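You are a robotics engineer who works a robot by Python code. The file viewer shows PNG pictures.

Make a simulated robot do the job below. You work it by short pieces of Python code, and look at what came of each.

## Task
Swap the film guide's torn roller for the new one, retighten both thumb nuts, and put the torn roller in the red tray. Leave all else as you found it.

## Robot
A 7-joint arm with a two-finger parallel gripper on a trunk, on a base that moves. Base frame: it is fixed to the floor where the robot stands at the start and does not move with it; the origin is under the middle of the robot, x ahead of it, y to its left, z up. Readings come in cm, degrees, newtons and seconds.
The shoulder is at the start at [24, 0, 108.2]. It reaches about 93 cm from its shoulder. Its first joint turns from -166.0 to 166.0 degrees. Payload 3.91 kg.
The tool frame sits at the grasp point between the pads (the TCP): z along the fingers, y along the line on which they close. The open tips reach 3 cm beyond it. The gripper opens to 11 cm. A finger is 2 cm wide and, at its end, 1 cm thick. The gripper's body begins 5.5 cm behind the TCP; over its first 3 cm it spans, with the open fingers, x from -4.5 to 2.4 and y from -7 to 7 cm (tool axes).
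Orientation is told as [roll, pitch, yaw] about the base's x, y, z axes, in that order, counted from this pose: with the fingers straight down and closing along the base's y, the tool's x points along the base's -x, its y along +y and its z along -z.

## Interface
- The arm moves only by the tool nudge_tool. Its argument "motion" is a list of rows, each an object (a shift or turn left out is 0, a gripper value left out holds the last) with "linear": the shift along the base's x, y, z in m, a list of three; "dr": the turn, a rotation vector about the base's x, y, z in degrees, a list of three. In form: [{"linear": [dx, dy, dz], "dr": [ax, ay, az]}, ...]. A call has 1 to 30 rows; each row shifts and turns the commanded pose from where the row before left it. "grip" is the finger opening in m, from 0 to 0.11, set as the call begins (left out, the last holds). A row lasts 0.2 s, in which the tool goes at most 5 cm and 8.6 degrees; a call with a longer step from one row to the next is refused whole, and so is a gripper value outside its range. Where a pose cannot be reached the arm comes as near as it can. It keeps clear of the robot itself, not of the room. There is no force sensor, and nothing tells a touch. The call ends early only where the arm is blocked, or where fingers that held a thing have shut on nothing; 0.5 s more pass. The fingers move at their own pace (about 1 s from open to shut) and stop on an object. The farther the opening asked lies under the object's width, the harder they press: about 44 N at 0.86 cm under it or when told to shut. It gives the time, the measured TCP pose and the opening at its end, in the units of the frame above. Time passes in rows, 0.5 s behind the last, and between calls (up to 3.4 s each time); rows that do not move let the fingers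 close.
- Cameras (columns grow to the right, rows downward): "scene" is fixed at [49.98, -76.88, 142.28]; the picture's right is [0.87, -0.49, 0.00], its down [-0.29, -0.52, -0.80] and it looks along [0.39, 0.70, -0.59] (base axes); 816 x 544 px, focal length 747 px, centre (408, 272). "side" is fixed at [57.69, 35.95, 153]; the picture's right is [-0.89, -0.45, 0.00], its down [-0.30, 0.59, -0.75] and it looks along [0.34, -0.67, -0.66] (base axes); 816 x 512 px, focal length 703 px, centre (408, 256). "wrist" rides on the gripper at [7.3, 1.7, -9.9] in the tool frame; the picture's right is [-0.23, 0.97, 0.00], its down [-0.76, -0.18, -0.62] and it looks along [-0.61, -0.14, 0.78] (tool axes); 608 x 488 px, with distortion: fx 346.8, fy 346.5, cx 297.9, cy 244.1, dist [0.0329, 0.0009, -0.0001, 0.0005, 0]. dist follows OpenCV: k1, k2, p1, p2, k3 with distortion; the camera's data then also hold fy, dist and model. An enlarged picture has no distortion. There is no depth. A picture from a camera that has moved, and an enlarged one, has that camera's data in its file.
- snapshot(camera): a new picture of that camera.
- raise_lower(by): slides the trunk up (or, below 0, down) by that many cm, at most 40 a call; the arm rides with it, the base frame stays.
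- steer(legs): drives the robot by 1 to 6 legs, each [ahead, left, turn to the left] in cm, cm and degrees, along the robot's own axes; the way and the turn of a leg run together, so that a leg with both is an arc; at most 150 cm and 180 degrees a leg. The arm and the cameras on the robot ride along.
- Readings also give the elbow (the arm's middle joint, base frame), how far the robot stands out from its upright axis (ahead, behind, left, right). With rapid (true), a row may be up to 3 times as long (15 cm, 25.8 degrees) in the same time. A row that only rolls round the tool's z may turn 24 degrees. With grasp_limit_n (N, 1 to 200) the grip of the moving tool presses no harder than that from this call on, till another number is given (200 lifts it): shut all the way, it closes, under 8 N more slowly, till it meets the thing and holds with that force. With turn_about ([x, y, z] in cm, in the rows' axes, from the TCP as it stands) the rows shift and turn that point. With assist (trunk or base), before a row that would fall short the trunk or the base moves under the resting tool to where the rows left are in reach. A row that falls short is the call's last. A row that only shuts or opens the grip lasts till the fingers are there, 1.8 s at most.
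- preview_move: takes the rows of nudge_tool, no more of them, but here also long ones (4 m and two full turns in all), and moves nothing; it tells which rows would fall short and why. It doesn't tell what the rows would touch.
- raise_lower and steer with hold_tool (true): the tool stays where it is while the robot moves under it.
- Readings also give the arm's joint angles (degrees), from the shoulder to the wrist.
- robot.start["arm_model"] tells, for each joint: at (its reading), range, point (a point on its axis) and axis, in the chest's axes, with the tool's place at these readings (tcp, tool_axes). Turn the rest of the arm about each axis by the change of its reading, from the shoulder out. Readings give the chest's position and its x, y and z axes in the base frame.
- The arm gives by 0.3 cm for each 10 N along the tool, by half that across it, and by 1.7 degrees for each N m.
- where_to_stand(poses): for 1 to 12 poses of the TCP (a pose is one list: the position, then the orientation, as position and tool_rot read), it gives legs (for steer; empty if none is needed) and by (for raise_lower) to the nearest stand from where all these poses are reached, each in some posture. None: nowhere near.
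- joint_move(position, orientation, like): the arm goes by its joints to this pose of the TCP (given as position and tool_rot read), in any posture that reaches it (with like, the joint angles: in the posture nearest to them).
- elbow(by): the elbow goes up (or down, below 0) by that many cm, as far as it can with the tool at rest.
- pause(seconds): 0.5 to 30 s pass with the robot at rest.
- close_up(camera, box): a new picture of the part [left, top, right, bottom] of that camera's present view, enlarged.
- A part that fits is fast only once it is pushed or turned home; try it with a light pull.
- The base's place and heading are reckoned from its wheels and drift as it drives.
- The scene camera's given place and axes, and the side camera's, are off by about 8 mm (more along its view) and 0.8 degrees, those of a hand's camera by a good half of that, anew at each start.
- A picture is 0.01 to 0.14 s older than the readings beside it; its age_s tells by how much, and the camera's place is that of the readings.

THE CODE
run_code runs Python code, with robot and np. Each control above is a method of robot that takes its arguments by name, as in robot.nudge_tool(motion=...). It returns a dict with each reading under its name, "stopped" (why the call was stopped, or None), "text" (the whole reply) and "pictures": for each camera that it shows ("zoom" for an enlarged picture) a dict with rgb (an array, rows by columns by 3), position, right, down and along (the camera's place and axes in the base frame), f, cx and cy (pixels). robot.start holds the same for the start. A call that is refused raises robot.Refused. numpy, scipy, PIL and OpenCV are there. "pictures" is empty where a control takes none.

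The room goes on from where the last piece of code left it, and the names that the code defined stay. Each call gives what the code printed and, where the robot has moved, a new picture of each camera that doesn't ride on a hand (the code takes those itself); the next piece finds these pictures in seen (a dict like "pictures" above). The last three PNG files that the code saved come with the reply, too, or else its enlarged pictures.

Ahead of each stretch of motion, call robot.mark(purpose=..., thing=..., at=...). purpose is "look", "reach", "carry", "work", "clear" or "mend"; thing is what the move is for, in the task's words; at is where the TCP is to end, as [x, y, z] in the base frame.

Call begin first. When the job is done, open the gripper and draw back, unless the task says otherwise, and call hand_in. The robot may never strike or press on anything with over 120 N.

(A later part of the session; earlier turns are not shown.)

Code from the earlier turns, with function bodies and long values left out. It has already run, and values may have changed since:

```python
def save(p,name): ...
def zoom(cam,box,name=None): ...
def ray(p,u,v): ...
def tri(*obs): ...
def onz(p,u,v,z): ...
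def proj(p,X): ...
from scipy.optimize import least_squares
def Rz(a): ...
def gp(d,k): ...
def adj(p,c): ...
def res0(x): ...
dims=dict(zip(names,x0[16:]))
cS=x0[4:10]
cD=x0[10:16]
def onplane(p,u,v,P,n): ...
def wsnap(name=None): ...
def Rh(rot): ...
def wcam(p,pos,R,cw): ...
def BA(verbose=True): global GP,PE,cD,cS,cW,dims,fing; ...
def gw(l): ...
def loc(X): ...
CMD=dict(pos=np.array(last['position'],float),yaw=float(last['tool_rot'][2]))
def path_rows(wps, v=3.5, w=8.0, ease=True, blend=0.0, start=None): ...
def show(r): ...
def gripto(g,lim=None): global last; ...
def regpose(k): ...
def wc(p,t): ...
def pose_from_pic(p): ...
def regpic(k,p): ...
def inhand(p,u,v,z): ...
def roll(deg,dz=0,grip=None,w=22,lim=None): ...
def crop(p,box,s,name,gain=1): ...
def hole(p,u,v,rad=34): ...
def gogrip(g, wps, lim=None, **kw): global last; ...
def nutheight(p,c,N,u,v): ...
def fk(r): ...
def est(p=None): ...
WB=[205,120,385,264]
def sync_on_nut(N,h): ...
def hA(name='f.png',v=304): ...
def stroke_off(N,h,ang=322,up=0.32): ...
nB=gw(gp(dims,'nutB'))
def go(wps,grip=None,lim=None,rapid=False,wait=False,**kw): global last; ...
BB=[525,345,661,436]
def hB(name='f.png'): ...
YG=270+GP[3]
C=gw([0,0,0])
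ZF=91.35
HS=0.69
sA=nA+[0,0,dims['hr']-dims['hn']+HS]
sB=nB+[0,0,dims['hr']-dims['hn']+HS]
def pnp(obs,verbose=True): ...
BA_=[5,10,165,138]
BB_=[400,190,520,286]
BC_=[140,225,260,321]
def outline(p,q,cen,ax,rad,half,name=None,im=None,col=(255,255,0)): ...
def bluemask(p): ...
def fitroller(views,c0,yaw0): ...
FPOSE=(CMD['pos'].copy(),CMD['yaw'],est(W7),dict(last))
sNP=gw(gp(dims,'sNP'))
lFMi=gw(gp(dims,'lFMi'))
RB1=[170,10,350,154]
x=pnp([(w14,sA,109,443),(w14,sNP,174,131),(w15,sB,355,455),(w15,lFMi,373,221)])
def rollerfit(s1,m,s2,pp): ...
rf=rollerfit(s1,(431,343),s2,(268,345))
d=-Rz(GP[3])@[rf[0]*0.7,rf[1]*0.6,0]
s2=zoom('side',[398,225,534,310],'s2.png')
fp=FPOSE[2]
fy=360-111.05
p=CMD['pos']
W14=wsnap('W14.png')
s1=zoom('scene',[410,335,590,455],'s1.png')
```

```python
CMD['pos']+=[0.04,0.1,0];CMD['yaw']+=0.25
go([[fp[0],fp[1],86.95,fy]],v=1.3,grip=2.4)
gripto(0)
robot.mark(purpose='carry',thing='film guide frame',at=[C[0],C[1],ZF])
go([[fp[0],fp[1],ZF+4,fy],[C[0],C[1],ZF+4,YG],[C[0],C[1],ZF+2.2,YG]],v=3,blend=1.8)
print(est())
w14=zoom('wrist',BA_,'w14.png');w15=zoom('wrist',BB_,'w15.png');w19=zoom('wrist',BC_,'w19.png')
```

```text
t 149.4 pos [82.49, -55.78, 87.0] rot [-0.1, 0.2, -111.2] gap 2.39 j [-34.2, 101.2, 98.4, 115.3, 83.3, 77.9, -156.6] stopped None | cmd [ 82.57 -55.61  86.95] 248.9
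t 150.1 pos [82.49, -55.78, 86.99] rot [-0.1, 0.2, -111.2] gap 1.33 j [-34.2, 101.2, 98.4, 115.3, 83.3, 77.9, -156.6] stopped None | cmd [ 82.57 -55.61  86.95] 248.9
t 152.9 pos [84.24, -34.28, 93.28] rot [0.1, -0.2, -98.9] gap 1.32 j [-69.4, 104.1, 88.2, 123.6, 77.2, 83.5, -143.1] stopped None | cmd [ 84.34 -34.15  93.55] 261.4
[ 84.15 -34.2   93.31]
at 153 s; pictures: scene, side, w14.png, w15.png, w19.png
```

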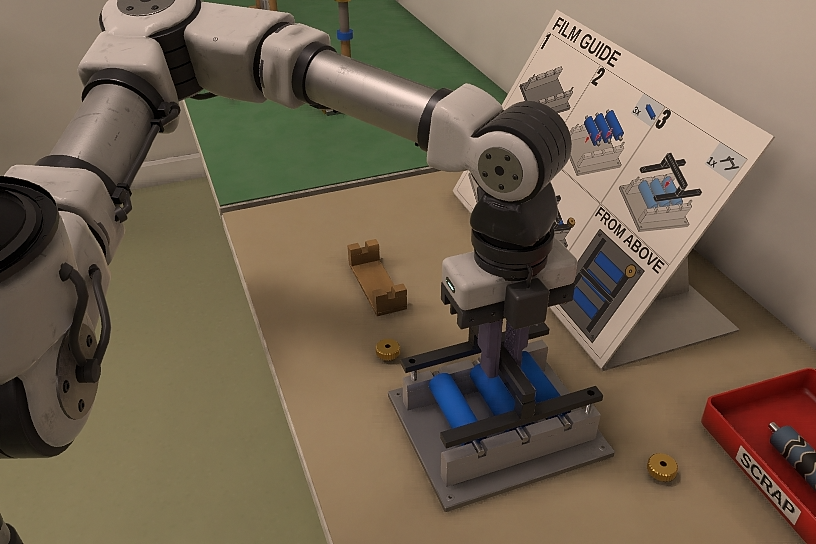

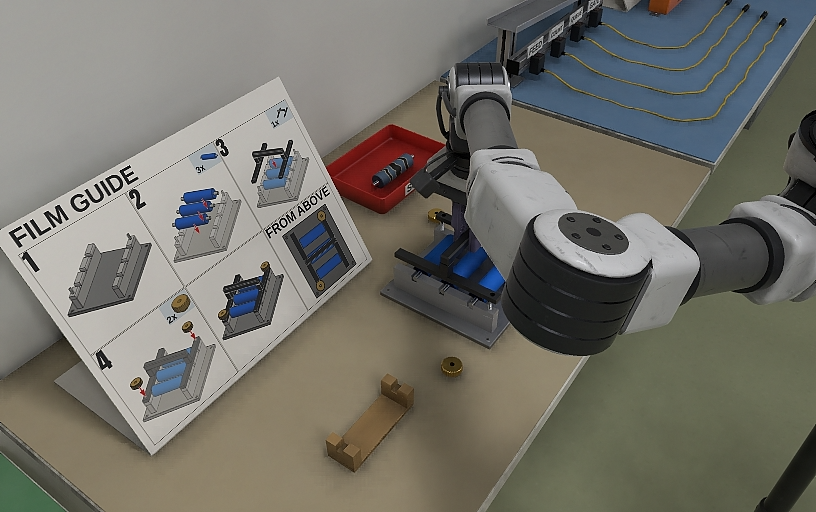

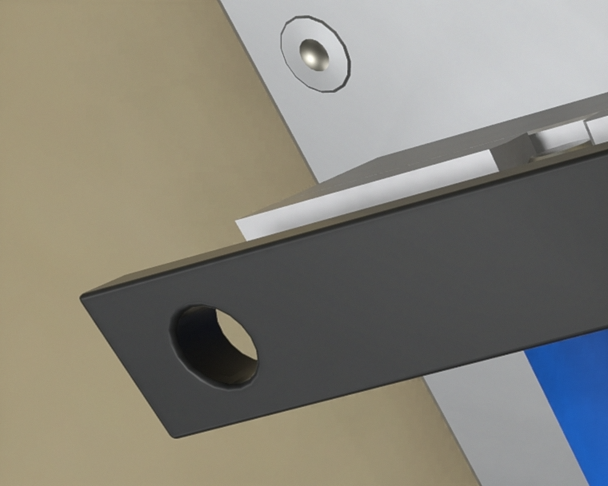

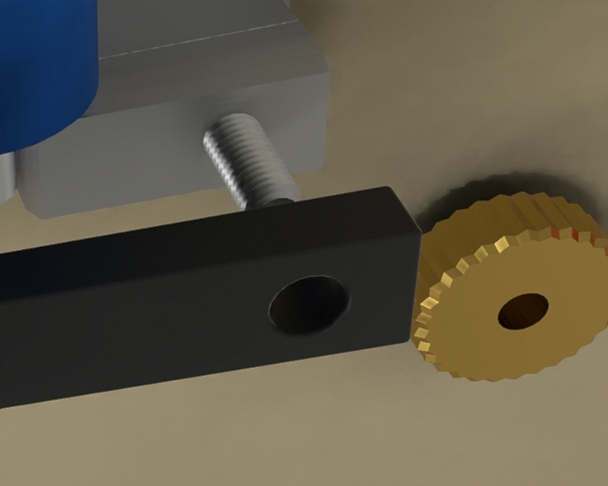

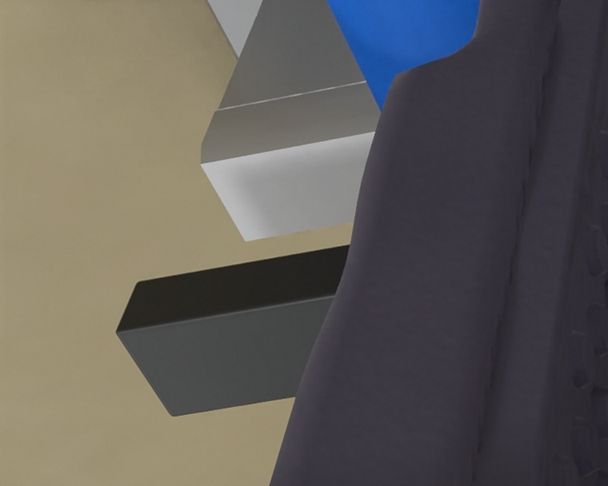

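```python
BAS=[345,320,481,411]
s1=zoom('scene',BAS,'s1.png');s2=zoom('scene',BB,'s2.png')
lNMi=gw(gp(dims,'lNMi'))
x=pnp([(w14,sNP,314,55),(w15,lFMi,297,21),(w19,lNMi,216,110)])
```

```text
pnp [ 84.18 -34.21  93.4    0.08  -0.2  -98.84] est [ 84.15 -34.2   93.31] res [-0.16  0.06  0.03 -0.2   0.14  0.21  0.22 -0.03  0.59 -0.28  0.08  0.58]
at 153 s; pictures: s1.png, s2.png
```

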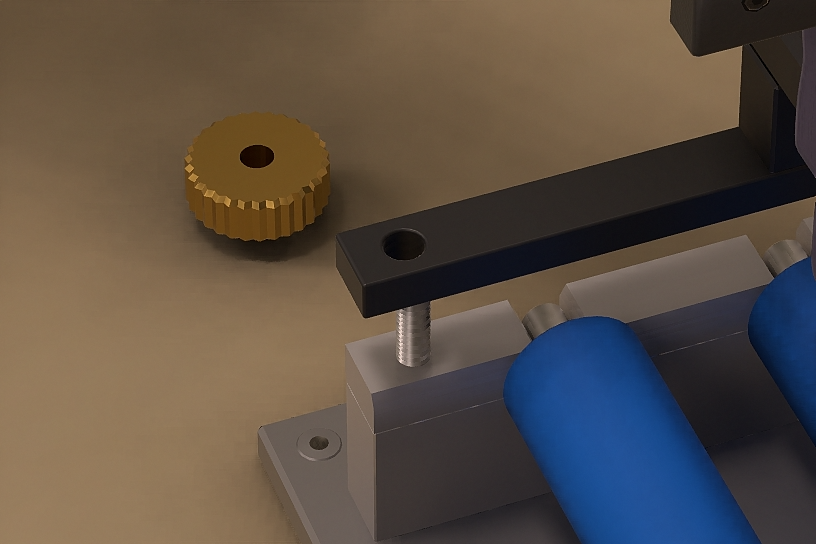

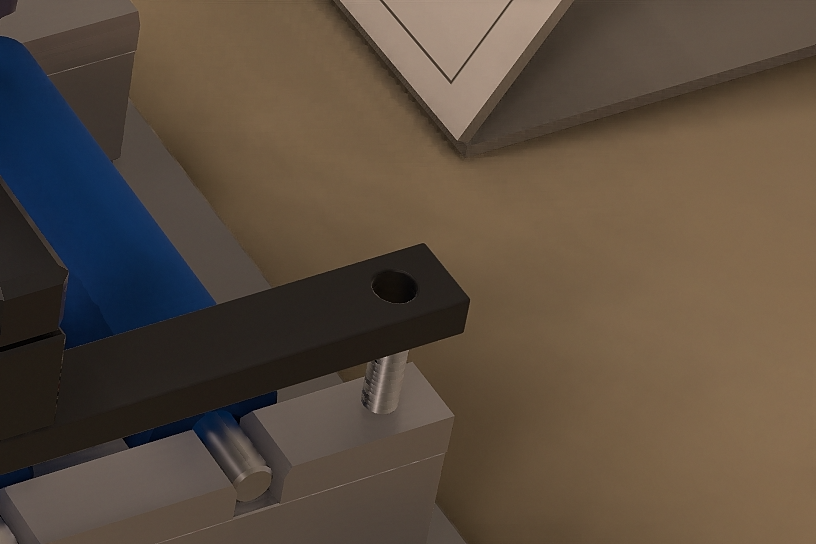

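```python
def frameoff(x,wa,wb,sa,sb):
    hA_,ea=tri((wcam(w14,x[:3],Rh(x[3:]),cW),*wa),(adj(s1,cS),*sa));hB_,eb=tri((wcam(w15,x[:3],Rh(x[3:]),cW),*wb),(adj(s2,cS),*sb))
    dA=hA_-sA;dB=hB_-sB;v=sB-sA;w=hB_-hA_
    dy=np.degrees(np.arctan2(w[1],w[0])-np.arctan2(v[1],v[0]))
    print('A',dA,ea,'B',dB,eb,'yaw',dy);return 0.5*(dA+dB),dy
d,dy=frameoff(x,(213.5,346.5),(309,305),(404,245),(394.5,286.5))
assert np.linalg.norm(d[:2])<0.4 and abs(dy)<1.5
CMD['pos']=x[:3].copy();p=CMD['pos']
go([[p[0]-0.8*d[0],p[1]-0.8*d[1],p[2]-max(0,d[2]-0.8-0.22),CMD['yaw']-dy]],v=0.35)
w14=zoom('wrist',BA_);w15=zoom('wrist',BB_);w19=zoom('wrist',BC_);s1=zoom('scene',BAS);s2=zoom('scene',BB)
save(w14,'w14.png');save(w15,'w15.png');save(w19,'w19.png')
```

```text
A [-0.18 -0.    1.23] [0.01, 0.01] B [-0.19 -0.01  1.35] [0.02, 0.02] yaw -0.025563786984604157
t 153.4 pos [84.5, -34.33, 93.05] rot [0.1, -0.2, -98.9] gap 1.32 j [-69.1, 103.9, 88.5, 123.3, 77.5, 83.4, -143.0] stopped None | cmd [ 84.33 -34.2   93.13] 261.4
at 153 s; pictures: scene, side, w14.png, w15.png, w19.png
```

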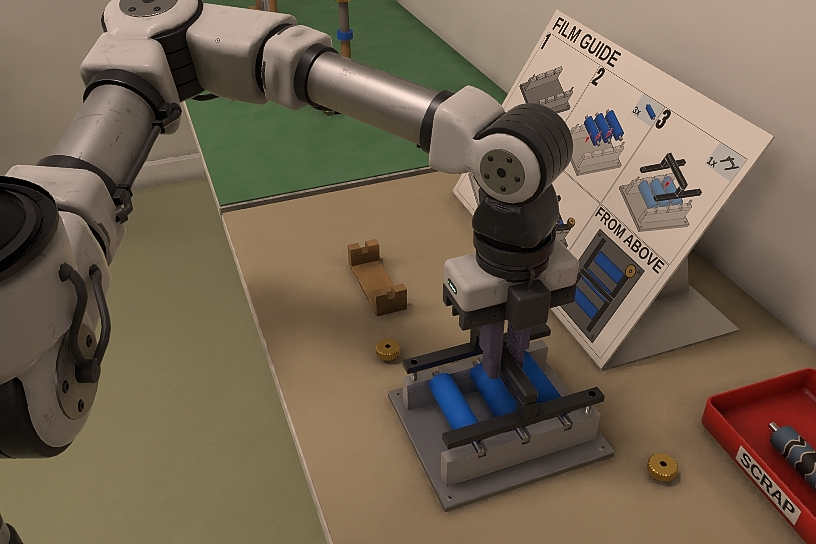

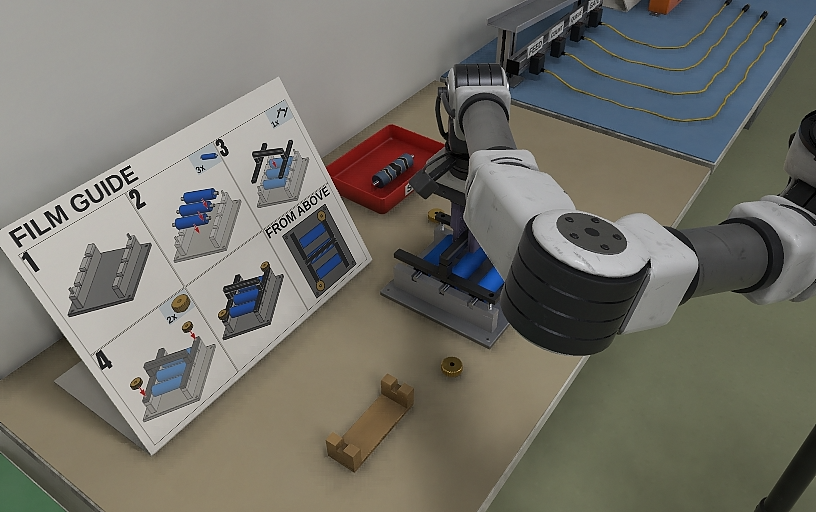

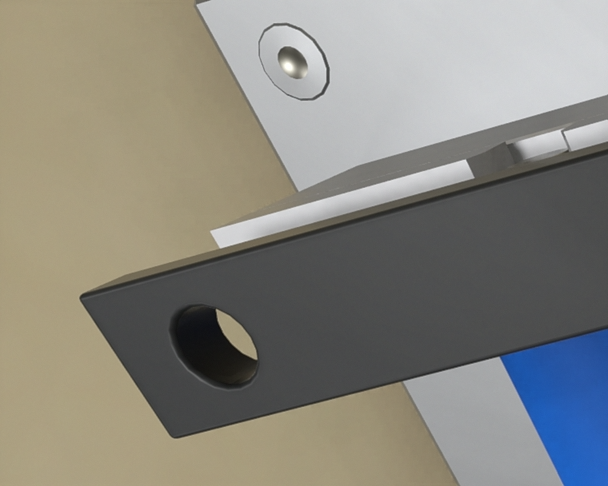

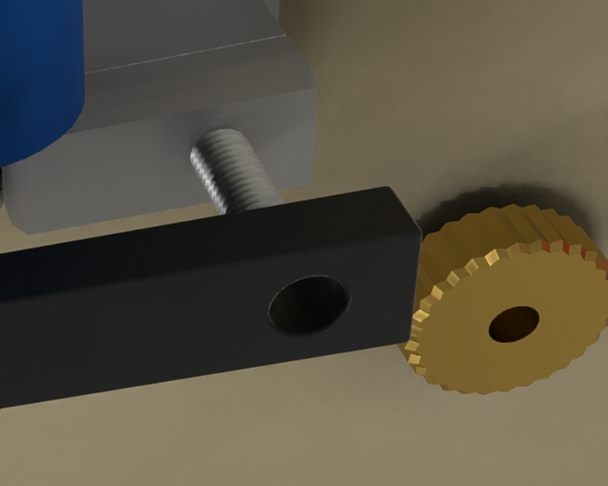

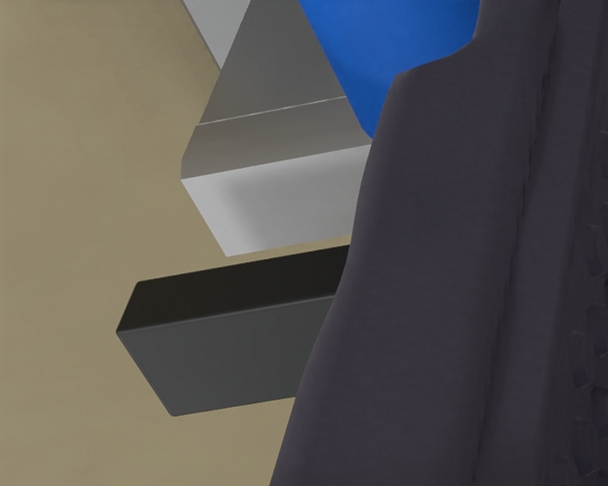

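```python
save(s1,'s1.png');save(s2,'s2.png')
```

```text
at 153 s; pictures: s1.png, s2.png
```

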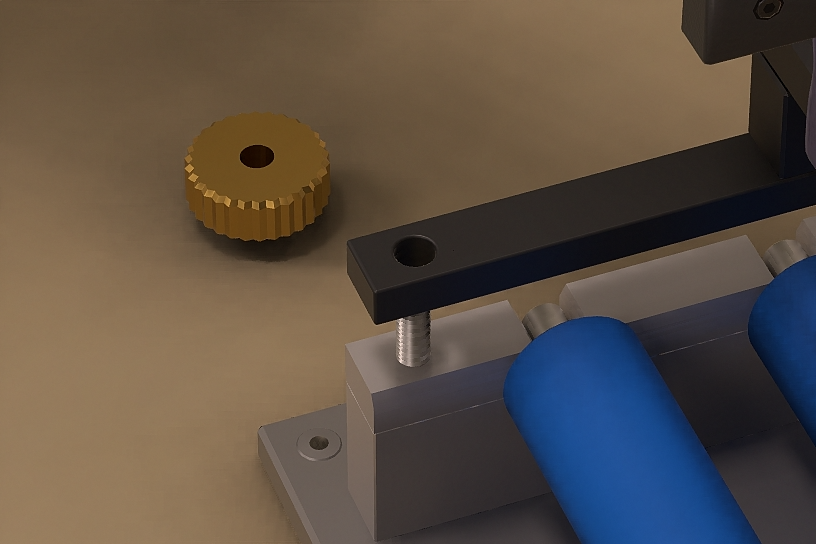

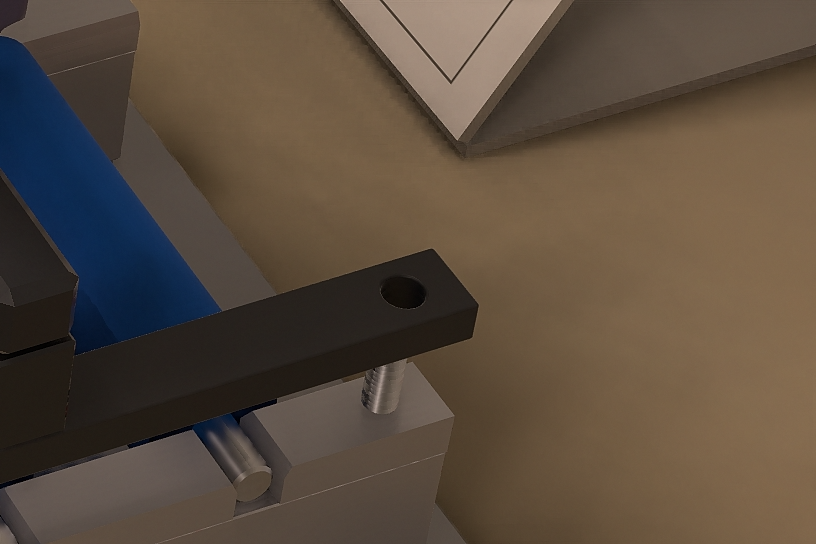

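```python
x=pnp([(w14,sNP,293,62.5),(w15,lFMi,287,35),(w19,lNMi,196,125)])
d,dy=frameoff(x,(213.5,346.5),(309,305),(415,251),(403,291.5))
assert np.linalg.norm(d[:2])<0.1 and abs(dy)<0.4
CMD['pos']=x[:3].copy();p=CMD['pos']
go([[p[0]-0.5*d[0],p[1]-0.5*d[1],p[2]-d[2]-HS-0.1,CMD['yaw']]],v=0.35)
print(est())
s1=zoom('scene',BAS,'s1.png');s2=zoom('scene',BB,'s2.png');w14=zoom('wrist',BA_,'w14.png')
```

```text
pnp [ 84.36 -34.23  93.18   0.12  -0.16 -98.84] est [ 84.35 -34.27  93.09] res [-0.58 -0.22 -0.25 -0.02  0.84  0.26  0.03  0.23  0.6  -0.42  0.49  0.57]
A [ 0.01 -0.03  1.02] [0.0, 0.0] B [ 0.   -0.02  1.14] [0.01, 0.01] yaw -0.017399408212463788
t 155.0 pos [84.63, -34.41, 91.45] rot [0.0, -0.1, -99.0] gap 1.32 j [-68.6, 102.9, 90.8, 123.5, 79.6, 82.1, -143.4] stopped None | cmd [ 84.35 -34.22  91.3 ] 261.4
[ 84.44 -34.29  91.39]
at 155 s; pictures: scene, side, s1.png, s2.png, w14.png
```

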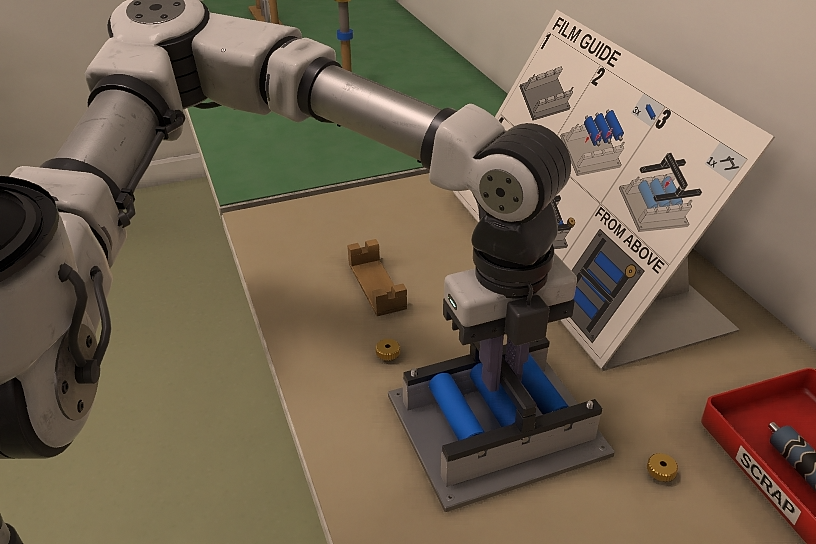

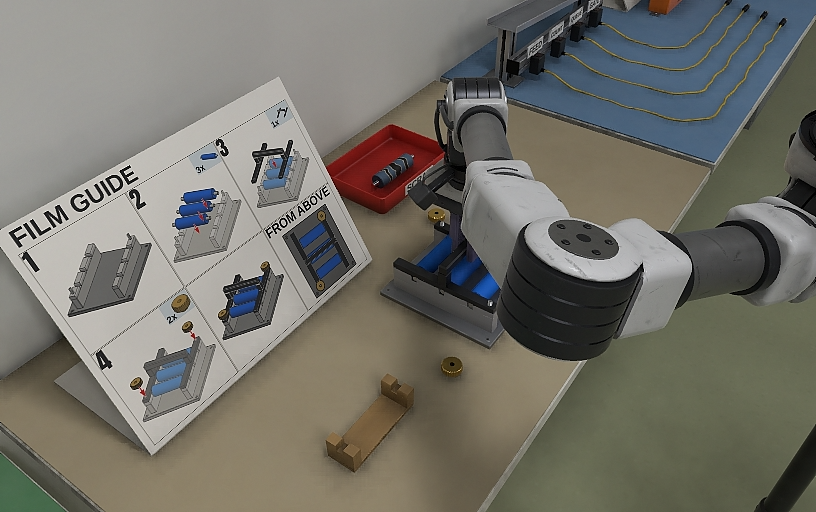

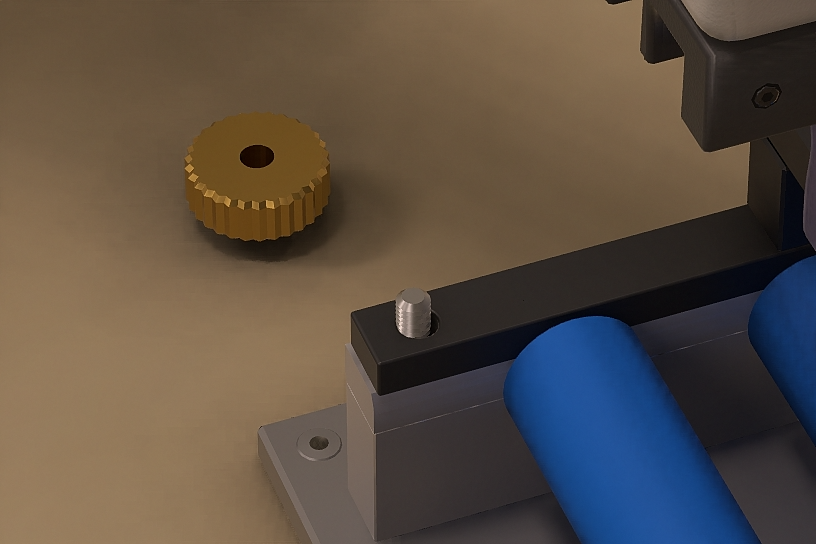

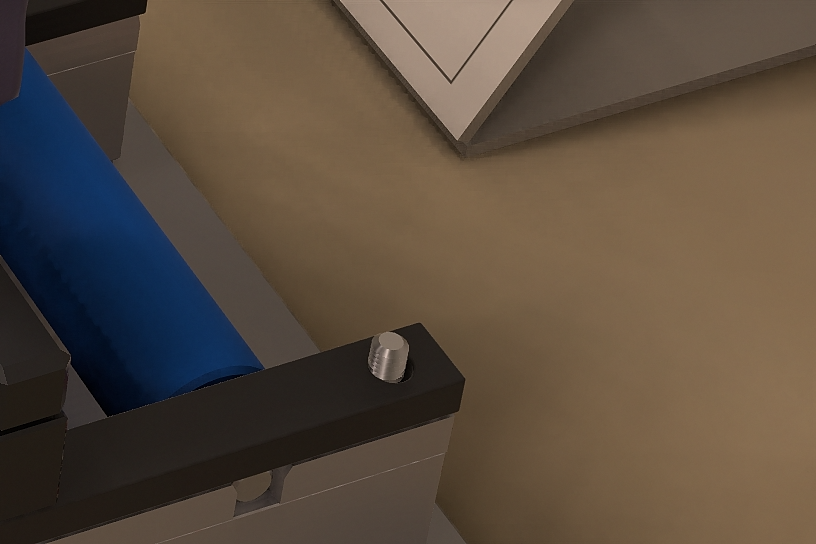

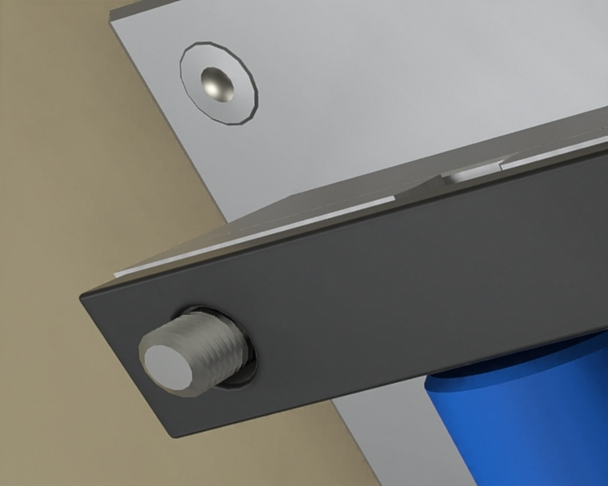

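```python
robot.mark(purpose='clear',thing='film guide frame',at=[C[0],C[1],95.5])
gripto(4.0)
CMD['pos']+=[0.07,-0.05,0.03];CMD['yaw']-=0.3
tB=np.array([94.69,-47.21,83.93]);YB=270
robot.mark(purpose='reach',thing='far thumb nut',at=[tB[0],tB[1],85.35])
p=CMD['pos']
go([[p[0],p[1],96,CMD['yaw']],[tB[0],tB[1],95,YB],[tB[0],tB[1],87.3,YB]],v=3,blend=2.5)
w12=zoom('wrist',WB,'w12.png');e=est(w12);print(e)
s1=zoom('scene',BAS,'s1.png');s2=zoom('scene',BB,'s2.png')
u,v=proj(wcam(w12,e,Rz(YB),cW),tB);h=hole(w12,u,v,52);o=inhand(w12,h[0],h[1],83.93-e[2]);print(u,v,h,o,tB-Rz(YB)@o)
```

```text
t 155.8 pos [84.65, -34.38, 91.44] rot [0.1, -0.2, -99.0] gap 4.03 j [-68.6, 102.9, 90.9, 123.5, 79.6, 82.1, -143.3] stopped None | cmd [ 84.35 -34.22  91.3 ] 261.4
t 158.4 pos [94.62, -47.05, 87.35] rot [-0.2, -0.1, -89.9] gap 4.03 j [-41.1, 99.9, 99.1, 98.5, 81.1, 79.7, -154.0] stopped None | cmd [ 94.69 -47.21  87.3 ] 270.0
[ 94.55 -47.02  87.38]
304.86093016893574 256.3590526827348 (303.2848170398689, 258.20890223921356, 1831.0) [ 0.21  0.11 -3.45] [ 94.58 -47.    87.38]
at 158 s; pictures: scene, side, w12.png, s1.png, s2.png
```

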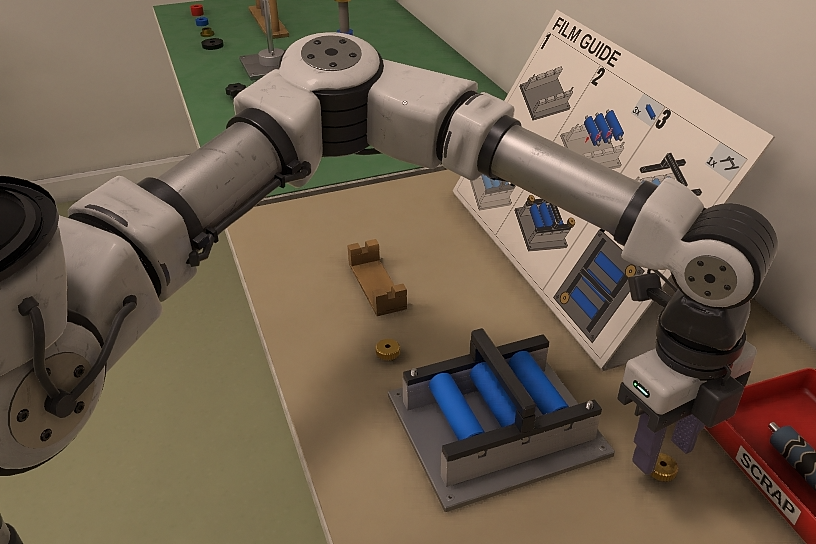

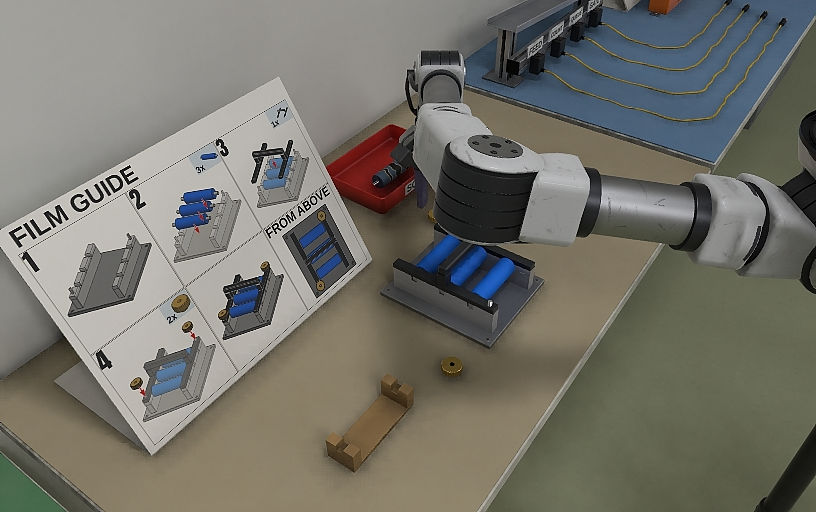

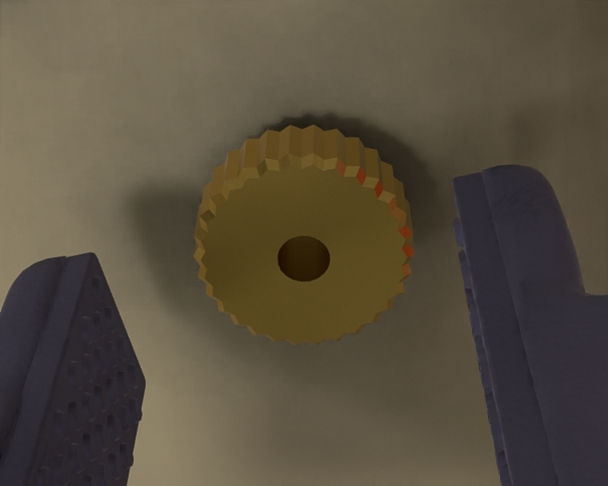

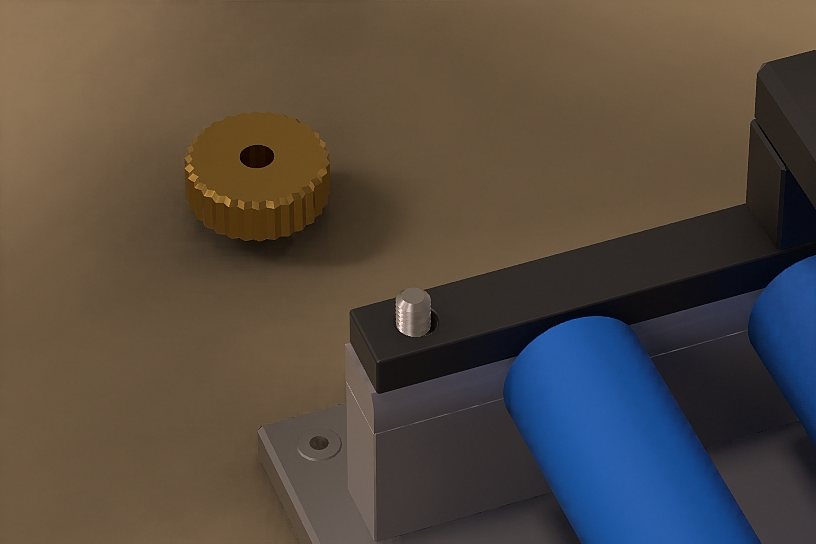

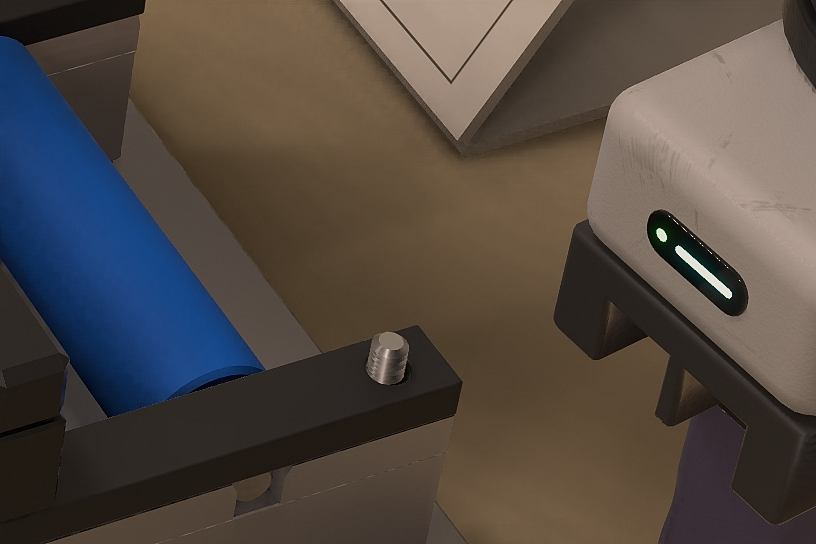

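```python
t=tB-Rz(YB)@o;CMD['pos']=0.8*t+0.2*CMD['pos']
go([[tB[0],tB[1],85.38,YB]],v=1.0)
gripto(0)
w12=zoom('wrist',WB);e=est(w12);h=hole(w12,288,335,58);dn=e[2]-83.93;oB=inhand(w12,h[0],h[1],-dn);print(e,h,oB)
robot.mark(purpose='carry',thing='far thumb nut',at=[nB[0],nB[1],nB[2]+0.55+dn])
YS=276.5;tg=nB-Rz(YS)@oB
p=CMD['pos']
go([[p[0],p[1],93.5,YB],[tg[0],tg[1],93.8,YS],[tg[0],tg[1],tg[2]+1.15,YS]],v=2.5,blend=1.5)
w12=zoom('wrist',WB,'w12.png');print(est(w12),tg);s2=zoom('scene',BB,'s2.png');W15=wsnap('W15.png')
```

```text
t 159.4 pos [94.92, -47.21, 85.31] rot [-0.2, -0.1, -89.9] gap 4.03 j [-40.4, 98.4, 100.8, 97.9, 82.7, 78.2, -154.2] stopped None | cmd [ 94.69 -47.21  85.38] 270.0
t 160.1 pos [94.91, -47.21, 85.31] rot [-0.2, -0.1, -89.9] gap 2.58 j [-40.4, 98.4, 100.9, 97.9, 82.7, 78.2, -154.2] stopped None | cmd [ 94.69 -47.21  85.38] 270.0
[ 94.77 -47.15  85.26] (287.9940701208213, 340.9106811948707, 2248.5) [-0.01  0.01 -1.33]
t 162.1 pos [90.52, -40.61, 91.61] rot [-0.1, 0.3, -83.6] gap 2.59 j [-53.9, 104.6, 94.2, 110.0, 77.6, 81.5, -159.2] stopped None | cmd [ 90.66 -40.37  91.59] 276.5
[ 90.5  -40.54  91.65] [ 90.66 -40.37  90.44]
at 162 s; pictures: scene, side, w12.png, s2.png, W15.png
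```

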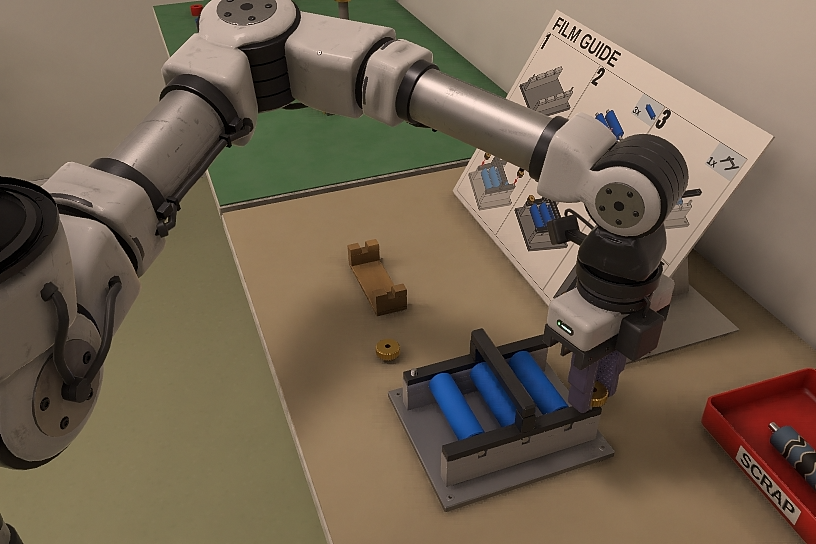

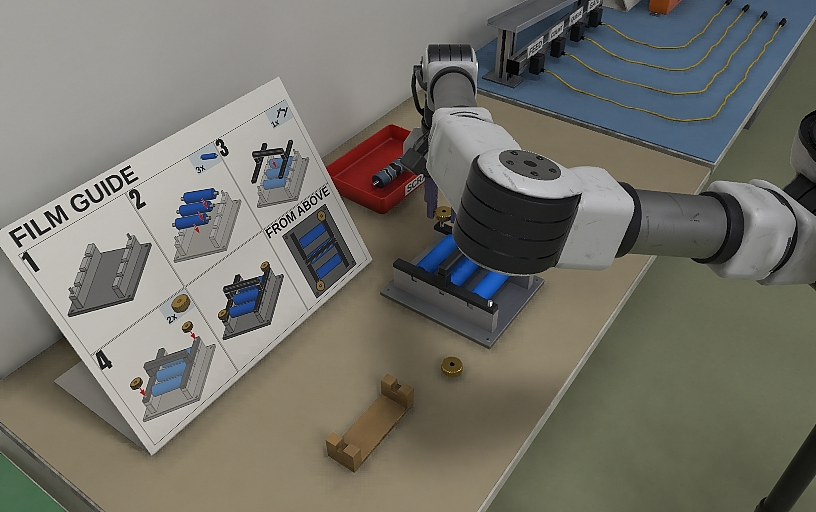

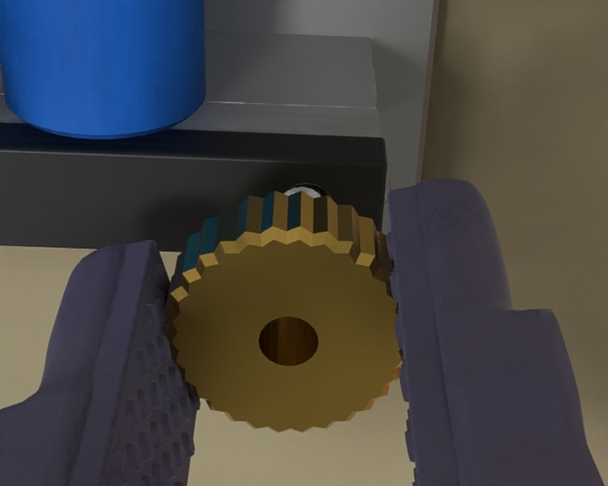

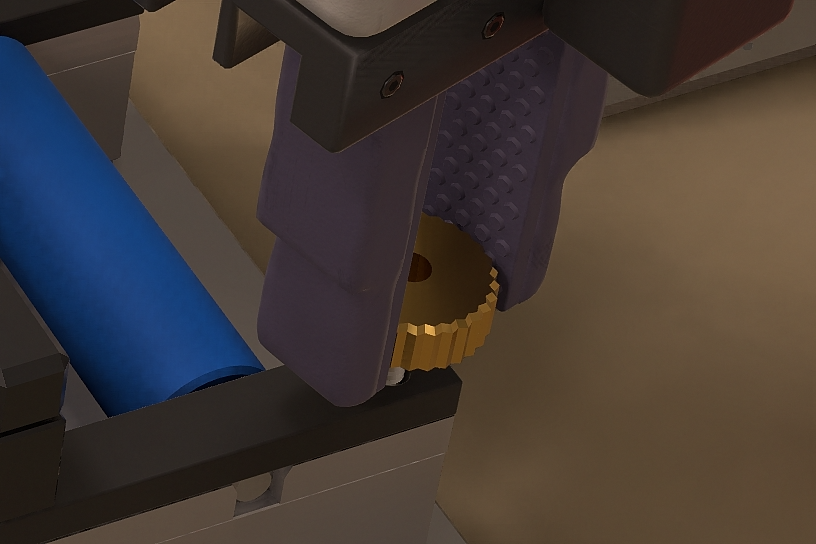

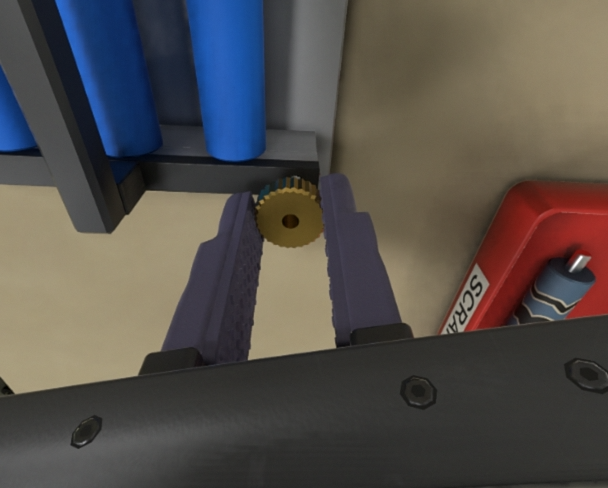

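```python
BBD=[375,175,511,260]
s3=zoom('side',BBD,'s3.png')
bFMi=gw(gp(dims,'bFMi'))
x=pnp([(w12,lFMi,377,108),(w12,bFMi,371,38)])
X,e_=tri((wcam(w12,x[:3],Rh(x[3:]),cW),288.3,341),(adj(s2,cS),411,267));print(X-nB,e_,proj(adj(s3,cD),X))
```

```text
pnp [ 90.51 -40.51  91.67  -0.04   0.31 -83.58] est [ 90.5  -40.54  91.65] res [ 0.36  0.36 -0.4  -0.42  0.06  0.2   0.11 -0.06  0.14  0.  ]
[-0.15 -0.21  1.11] [0.0, 0.0] [415.24 218.37]
at 162 s; pictures: s3.png
```

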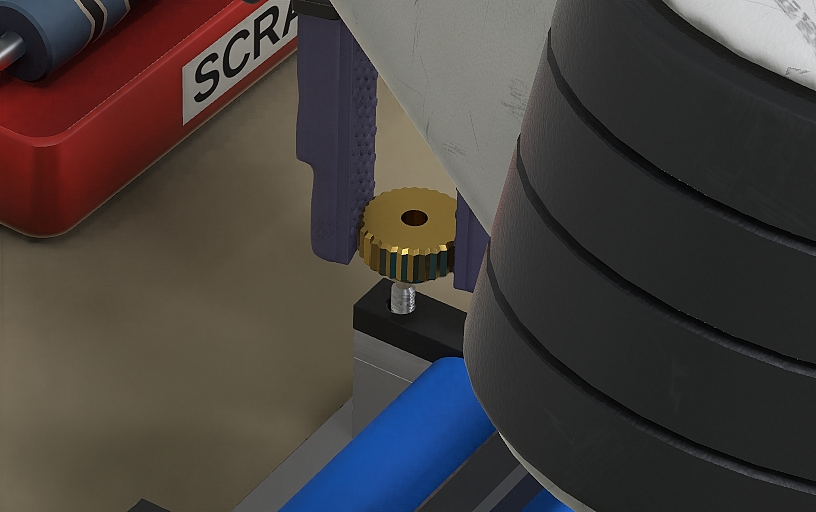

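```python
oB=Rz(YS).T@(X-x[:3]);print(oB)
CMD['pos']=x[:3].copy();p=CMD['pos'];d=X-nB
go([[p[0]-0.8*d[0],p[1]-0.8*d[1],p[2]-0.3,YS]],v=0.4)
s2=zoom('scene',BB,'s2.png');s3=zoom('side',BBD,'s3.png');w12=zoom('wrist',WB,'w12.png');print(hole(s3,406,230,22))
```

```text
[ 0.05 -0.   -1.44]
t 162.6 pos [90.94, -40.53, 91.29] rot [-0.1, 0.3, -83.6] gap 2.59 j [-53.9, 104.4, 94.6, 109.6, 77.9, 81.3, -158.8] stopped None | cmd [ 90.63 -40.34  91.37] 276.5
(401.62578616352204, 230.54559748427673, 318.0)
at 163 s; pictures: scene, side, s2.png, s3.png, w12.png
```

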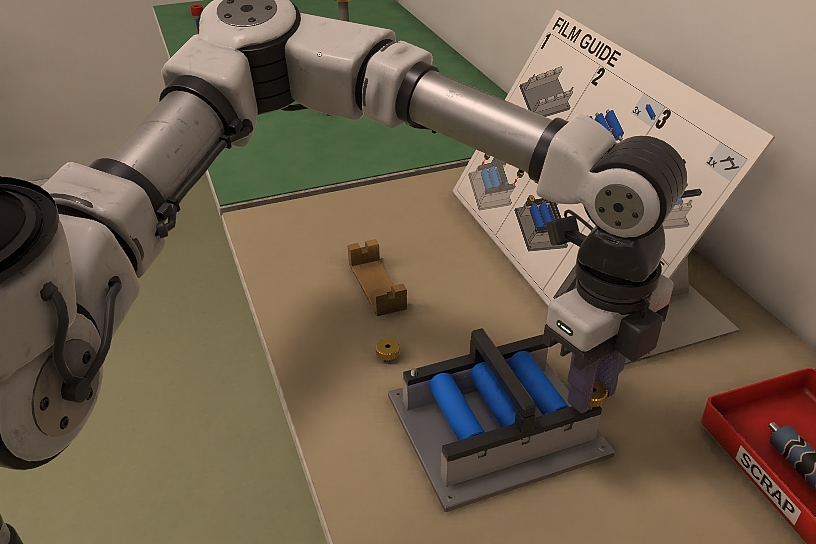

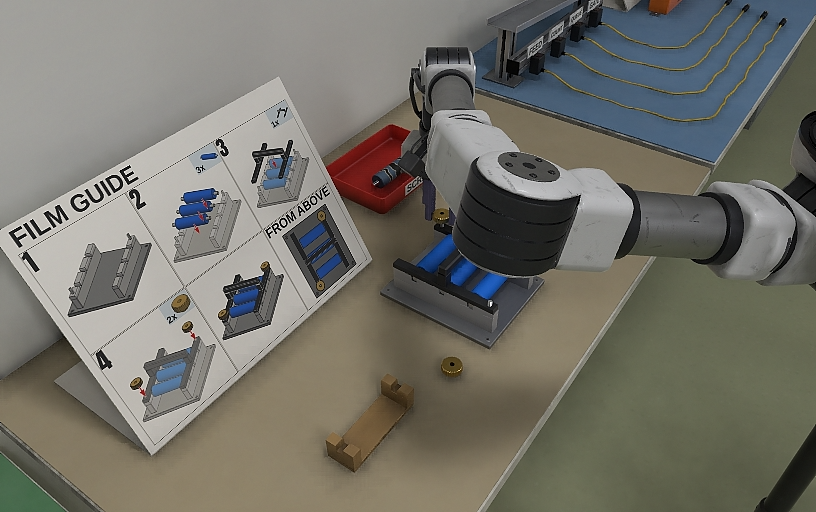

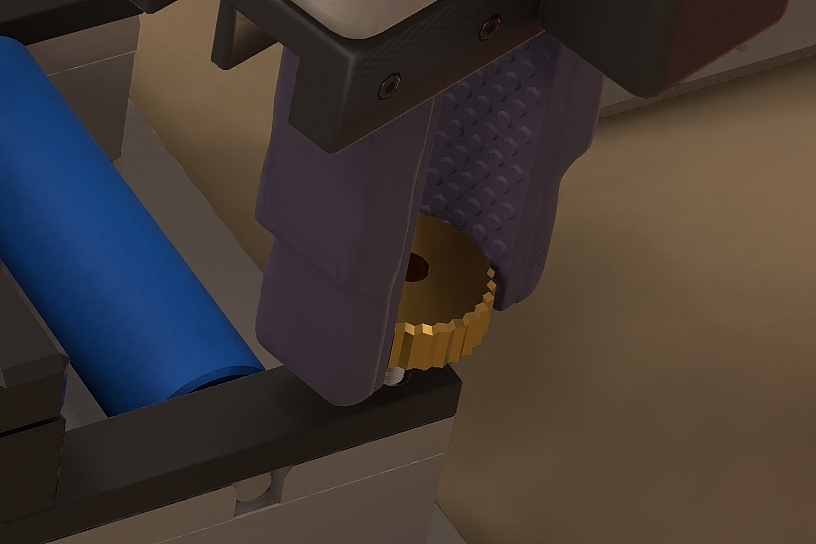

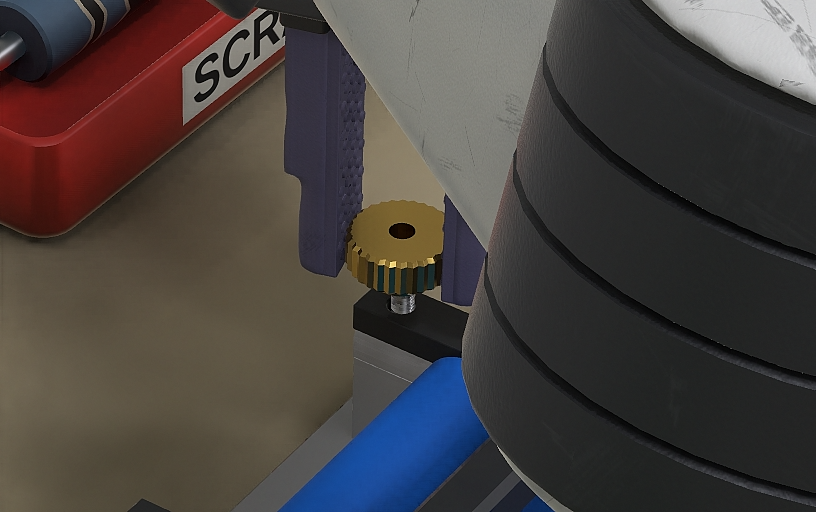

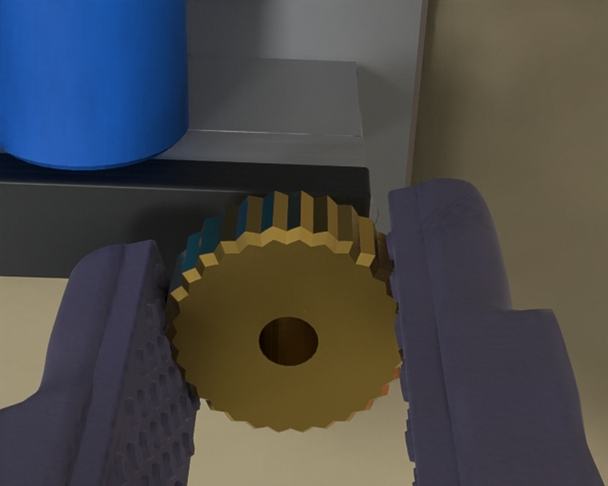

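```python
X,e_=tri((adj(s3,cD),401.6,230.5),(adj(s2,cS),408,267));d=X-nB;print(d,e_)
assert np.linalg.norm(d[:2])<0.11
CMD['pos']=X-Rz(YS)@oB;p=CMD['pos']
robot.mark(purpose='work',thing='far thumb nut',at=[nB[0],nB[1],nB[2]+1.44])
zc=nB[2]+1.44
go([[p[0]-0.5*d[0],p[1]-0.5*d[1],zc+0.35,YS]],v=0.3)
print(hB(),est());s3=zoom('side',BBD,'s3.png');h=hole(s3,403,240,22);print(nutheight(s3,cD,nB,*h[:2]))
```

```text
[0.08 0.03 0.81] [0.03, 0.03]
t 163.5 pos [90.65, -40.3, 91.08] rot [-0.1, 0.3, -83.6] gap 2.59 j [-53.9, 104.1, 95.0, 109.7, 78.2, 81.0, -158.9] stopped None | cmd [ 90.71 -40.28  90.9 ] 276.5
(np.float64(0.49), np.float32(84.4)) [ 90.68 -40.31  91.05]
(0.487, array([0.7 , 0.02]))
at 164 s; pictures: scene, side, f.png, s3.png
```

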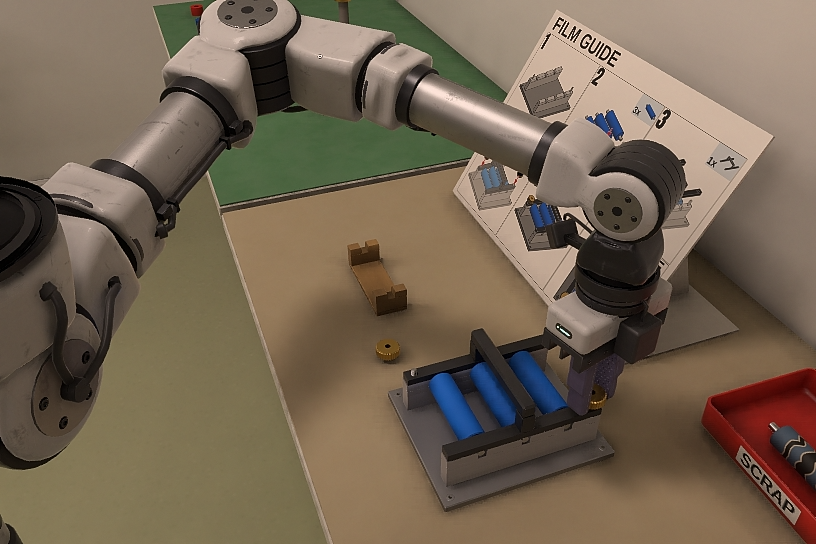

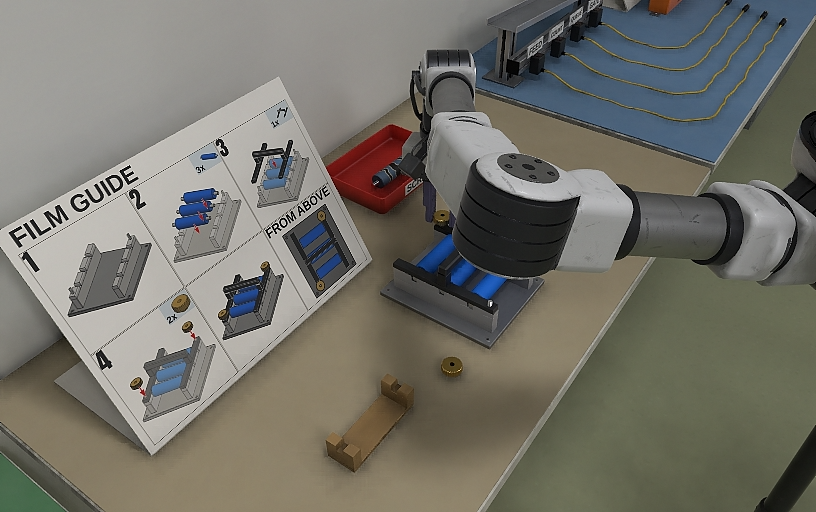

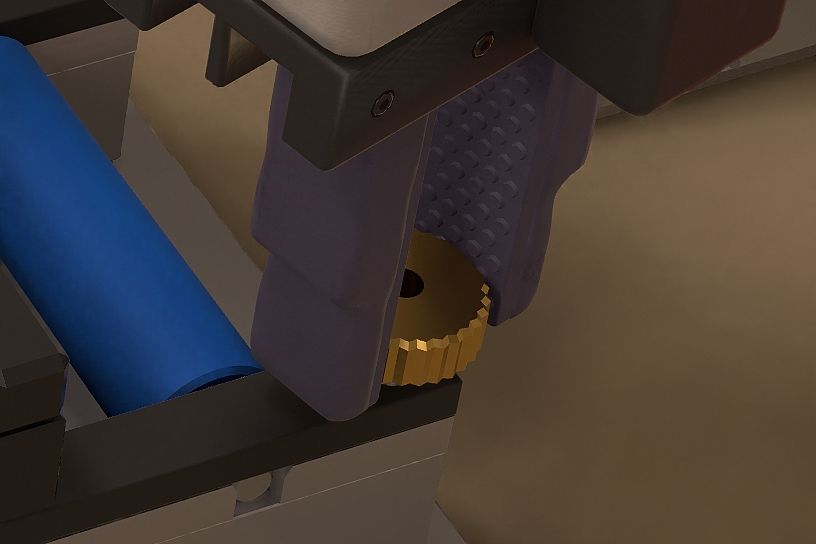

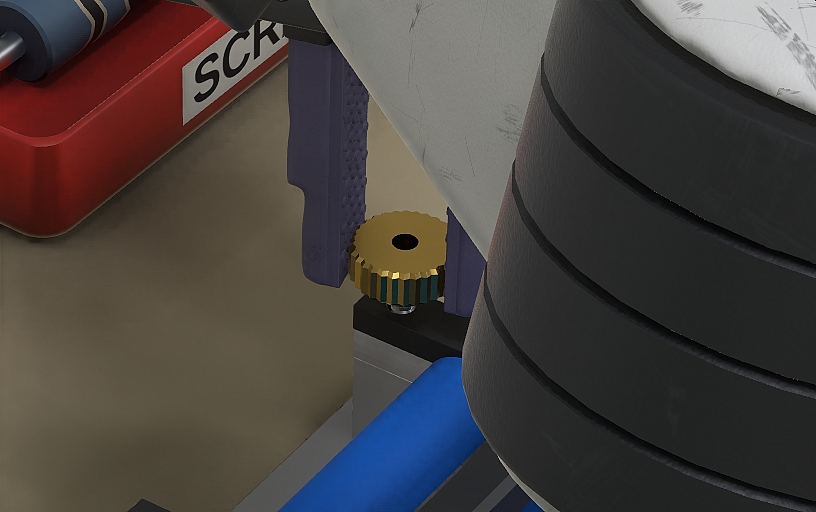

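```python
p=CMD['pos']
go([[nB[0],nB[1],p[2]-0.06,YS-120],[nB[0],nB[1],p[2]-0.13,YS-322]],w=18)
print(est());s2=zoom('scene',BB,'s2.png');s3=zoom('side',BBD,'s3.png');w12=zoom('wrist',WB,'w12.png')
```

```text
t 167.8 pos [90.78, -40.41, 90.96] rot [0.1, 0.2, -45.2] gap 2.59 j [-54.2, 92.8, 86.8, 109.8, 86.3, 92.2, 161.2] stopped None | cmd [ 90.67 -40.35  90.77] -45.5
[ 90.71 -40.34  91.  ]
at 168 s; pictures: scene, side, s2.png, s3.png, w12.png
```

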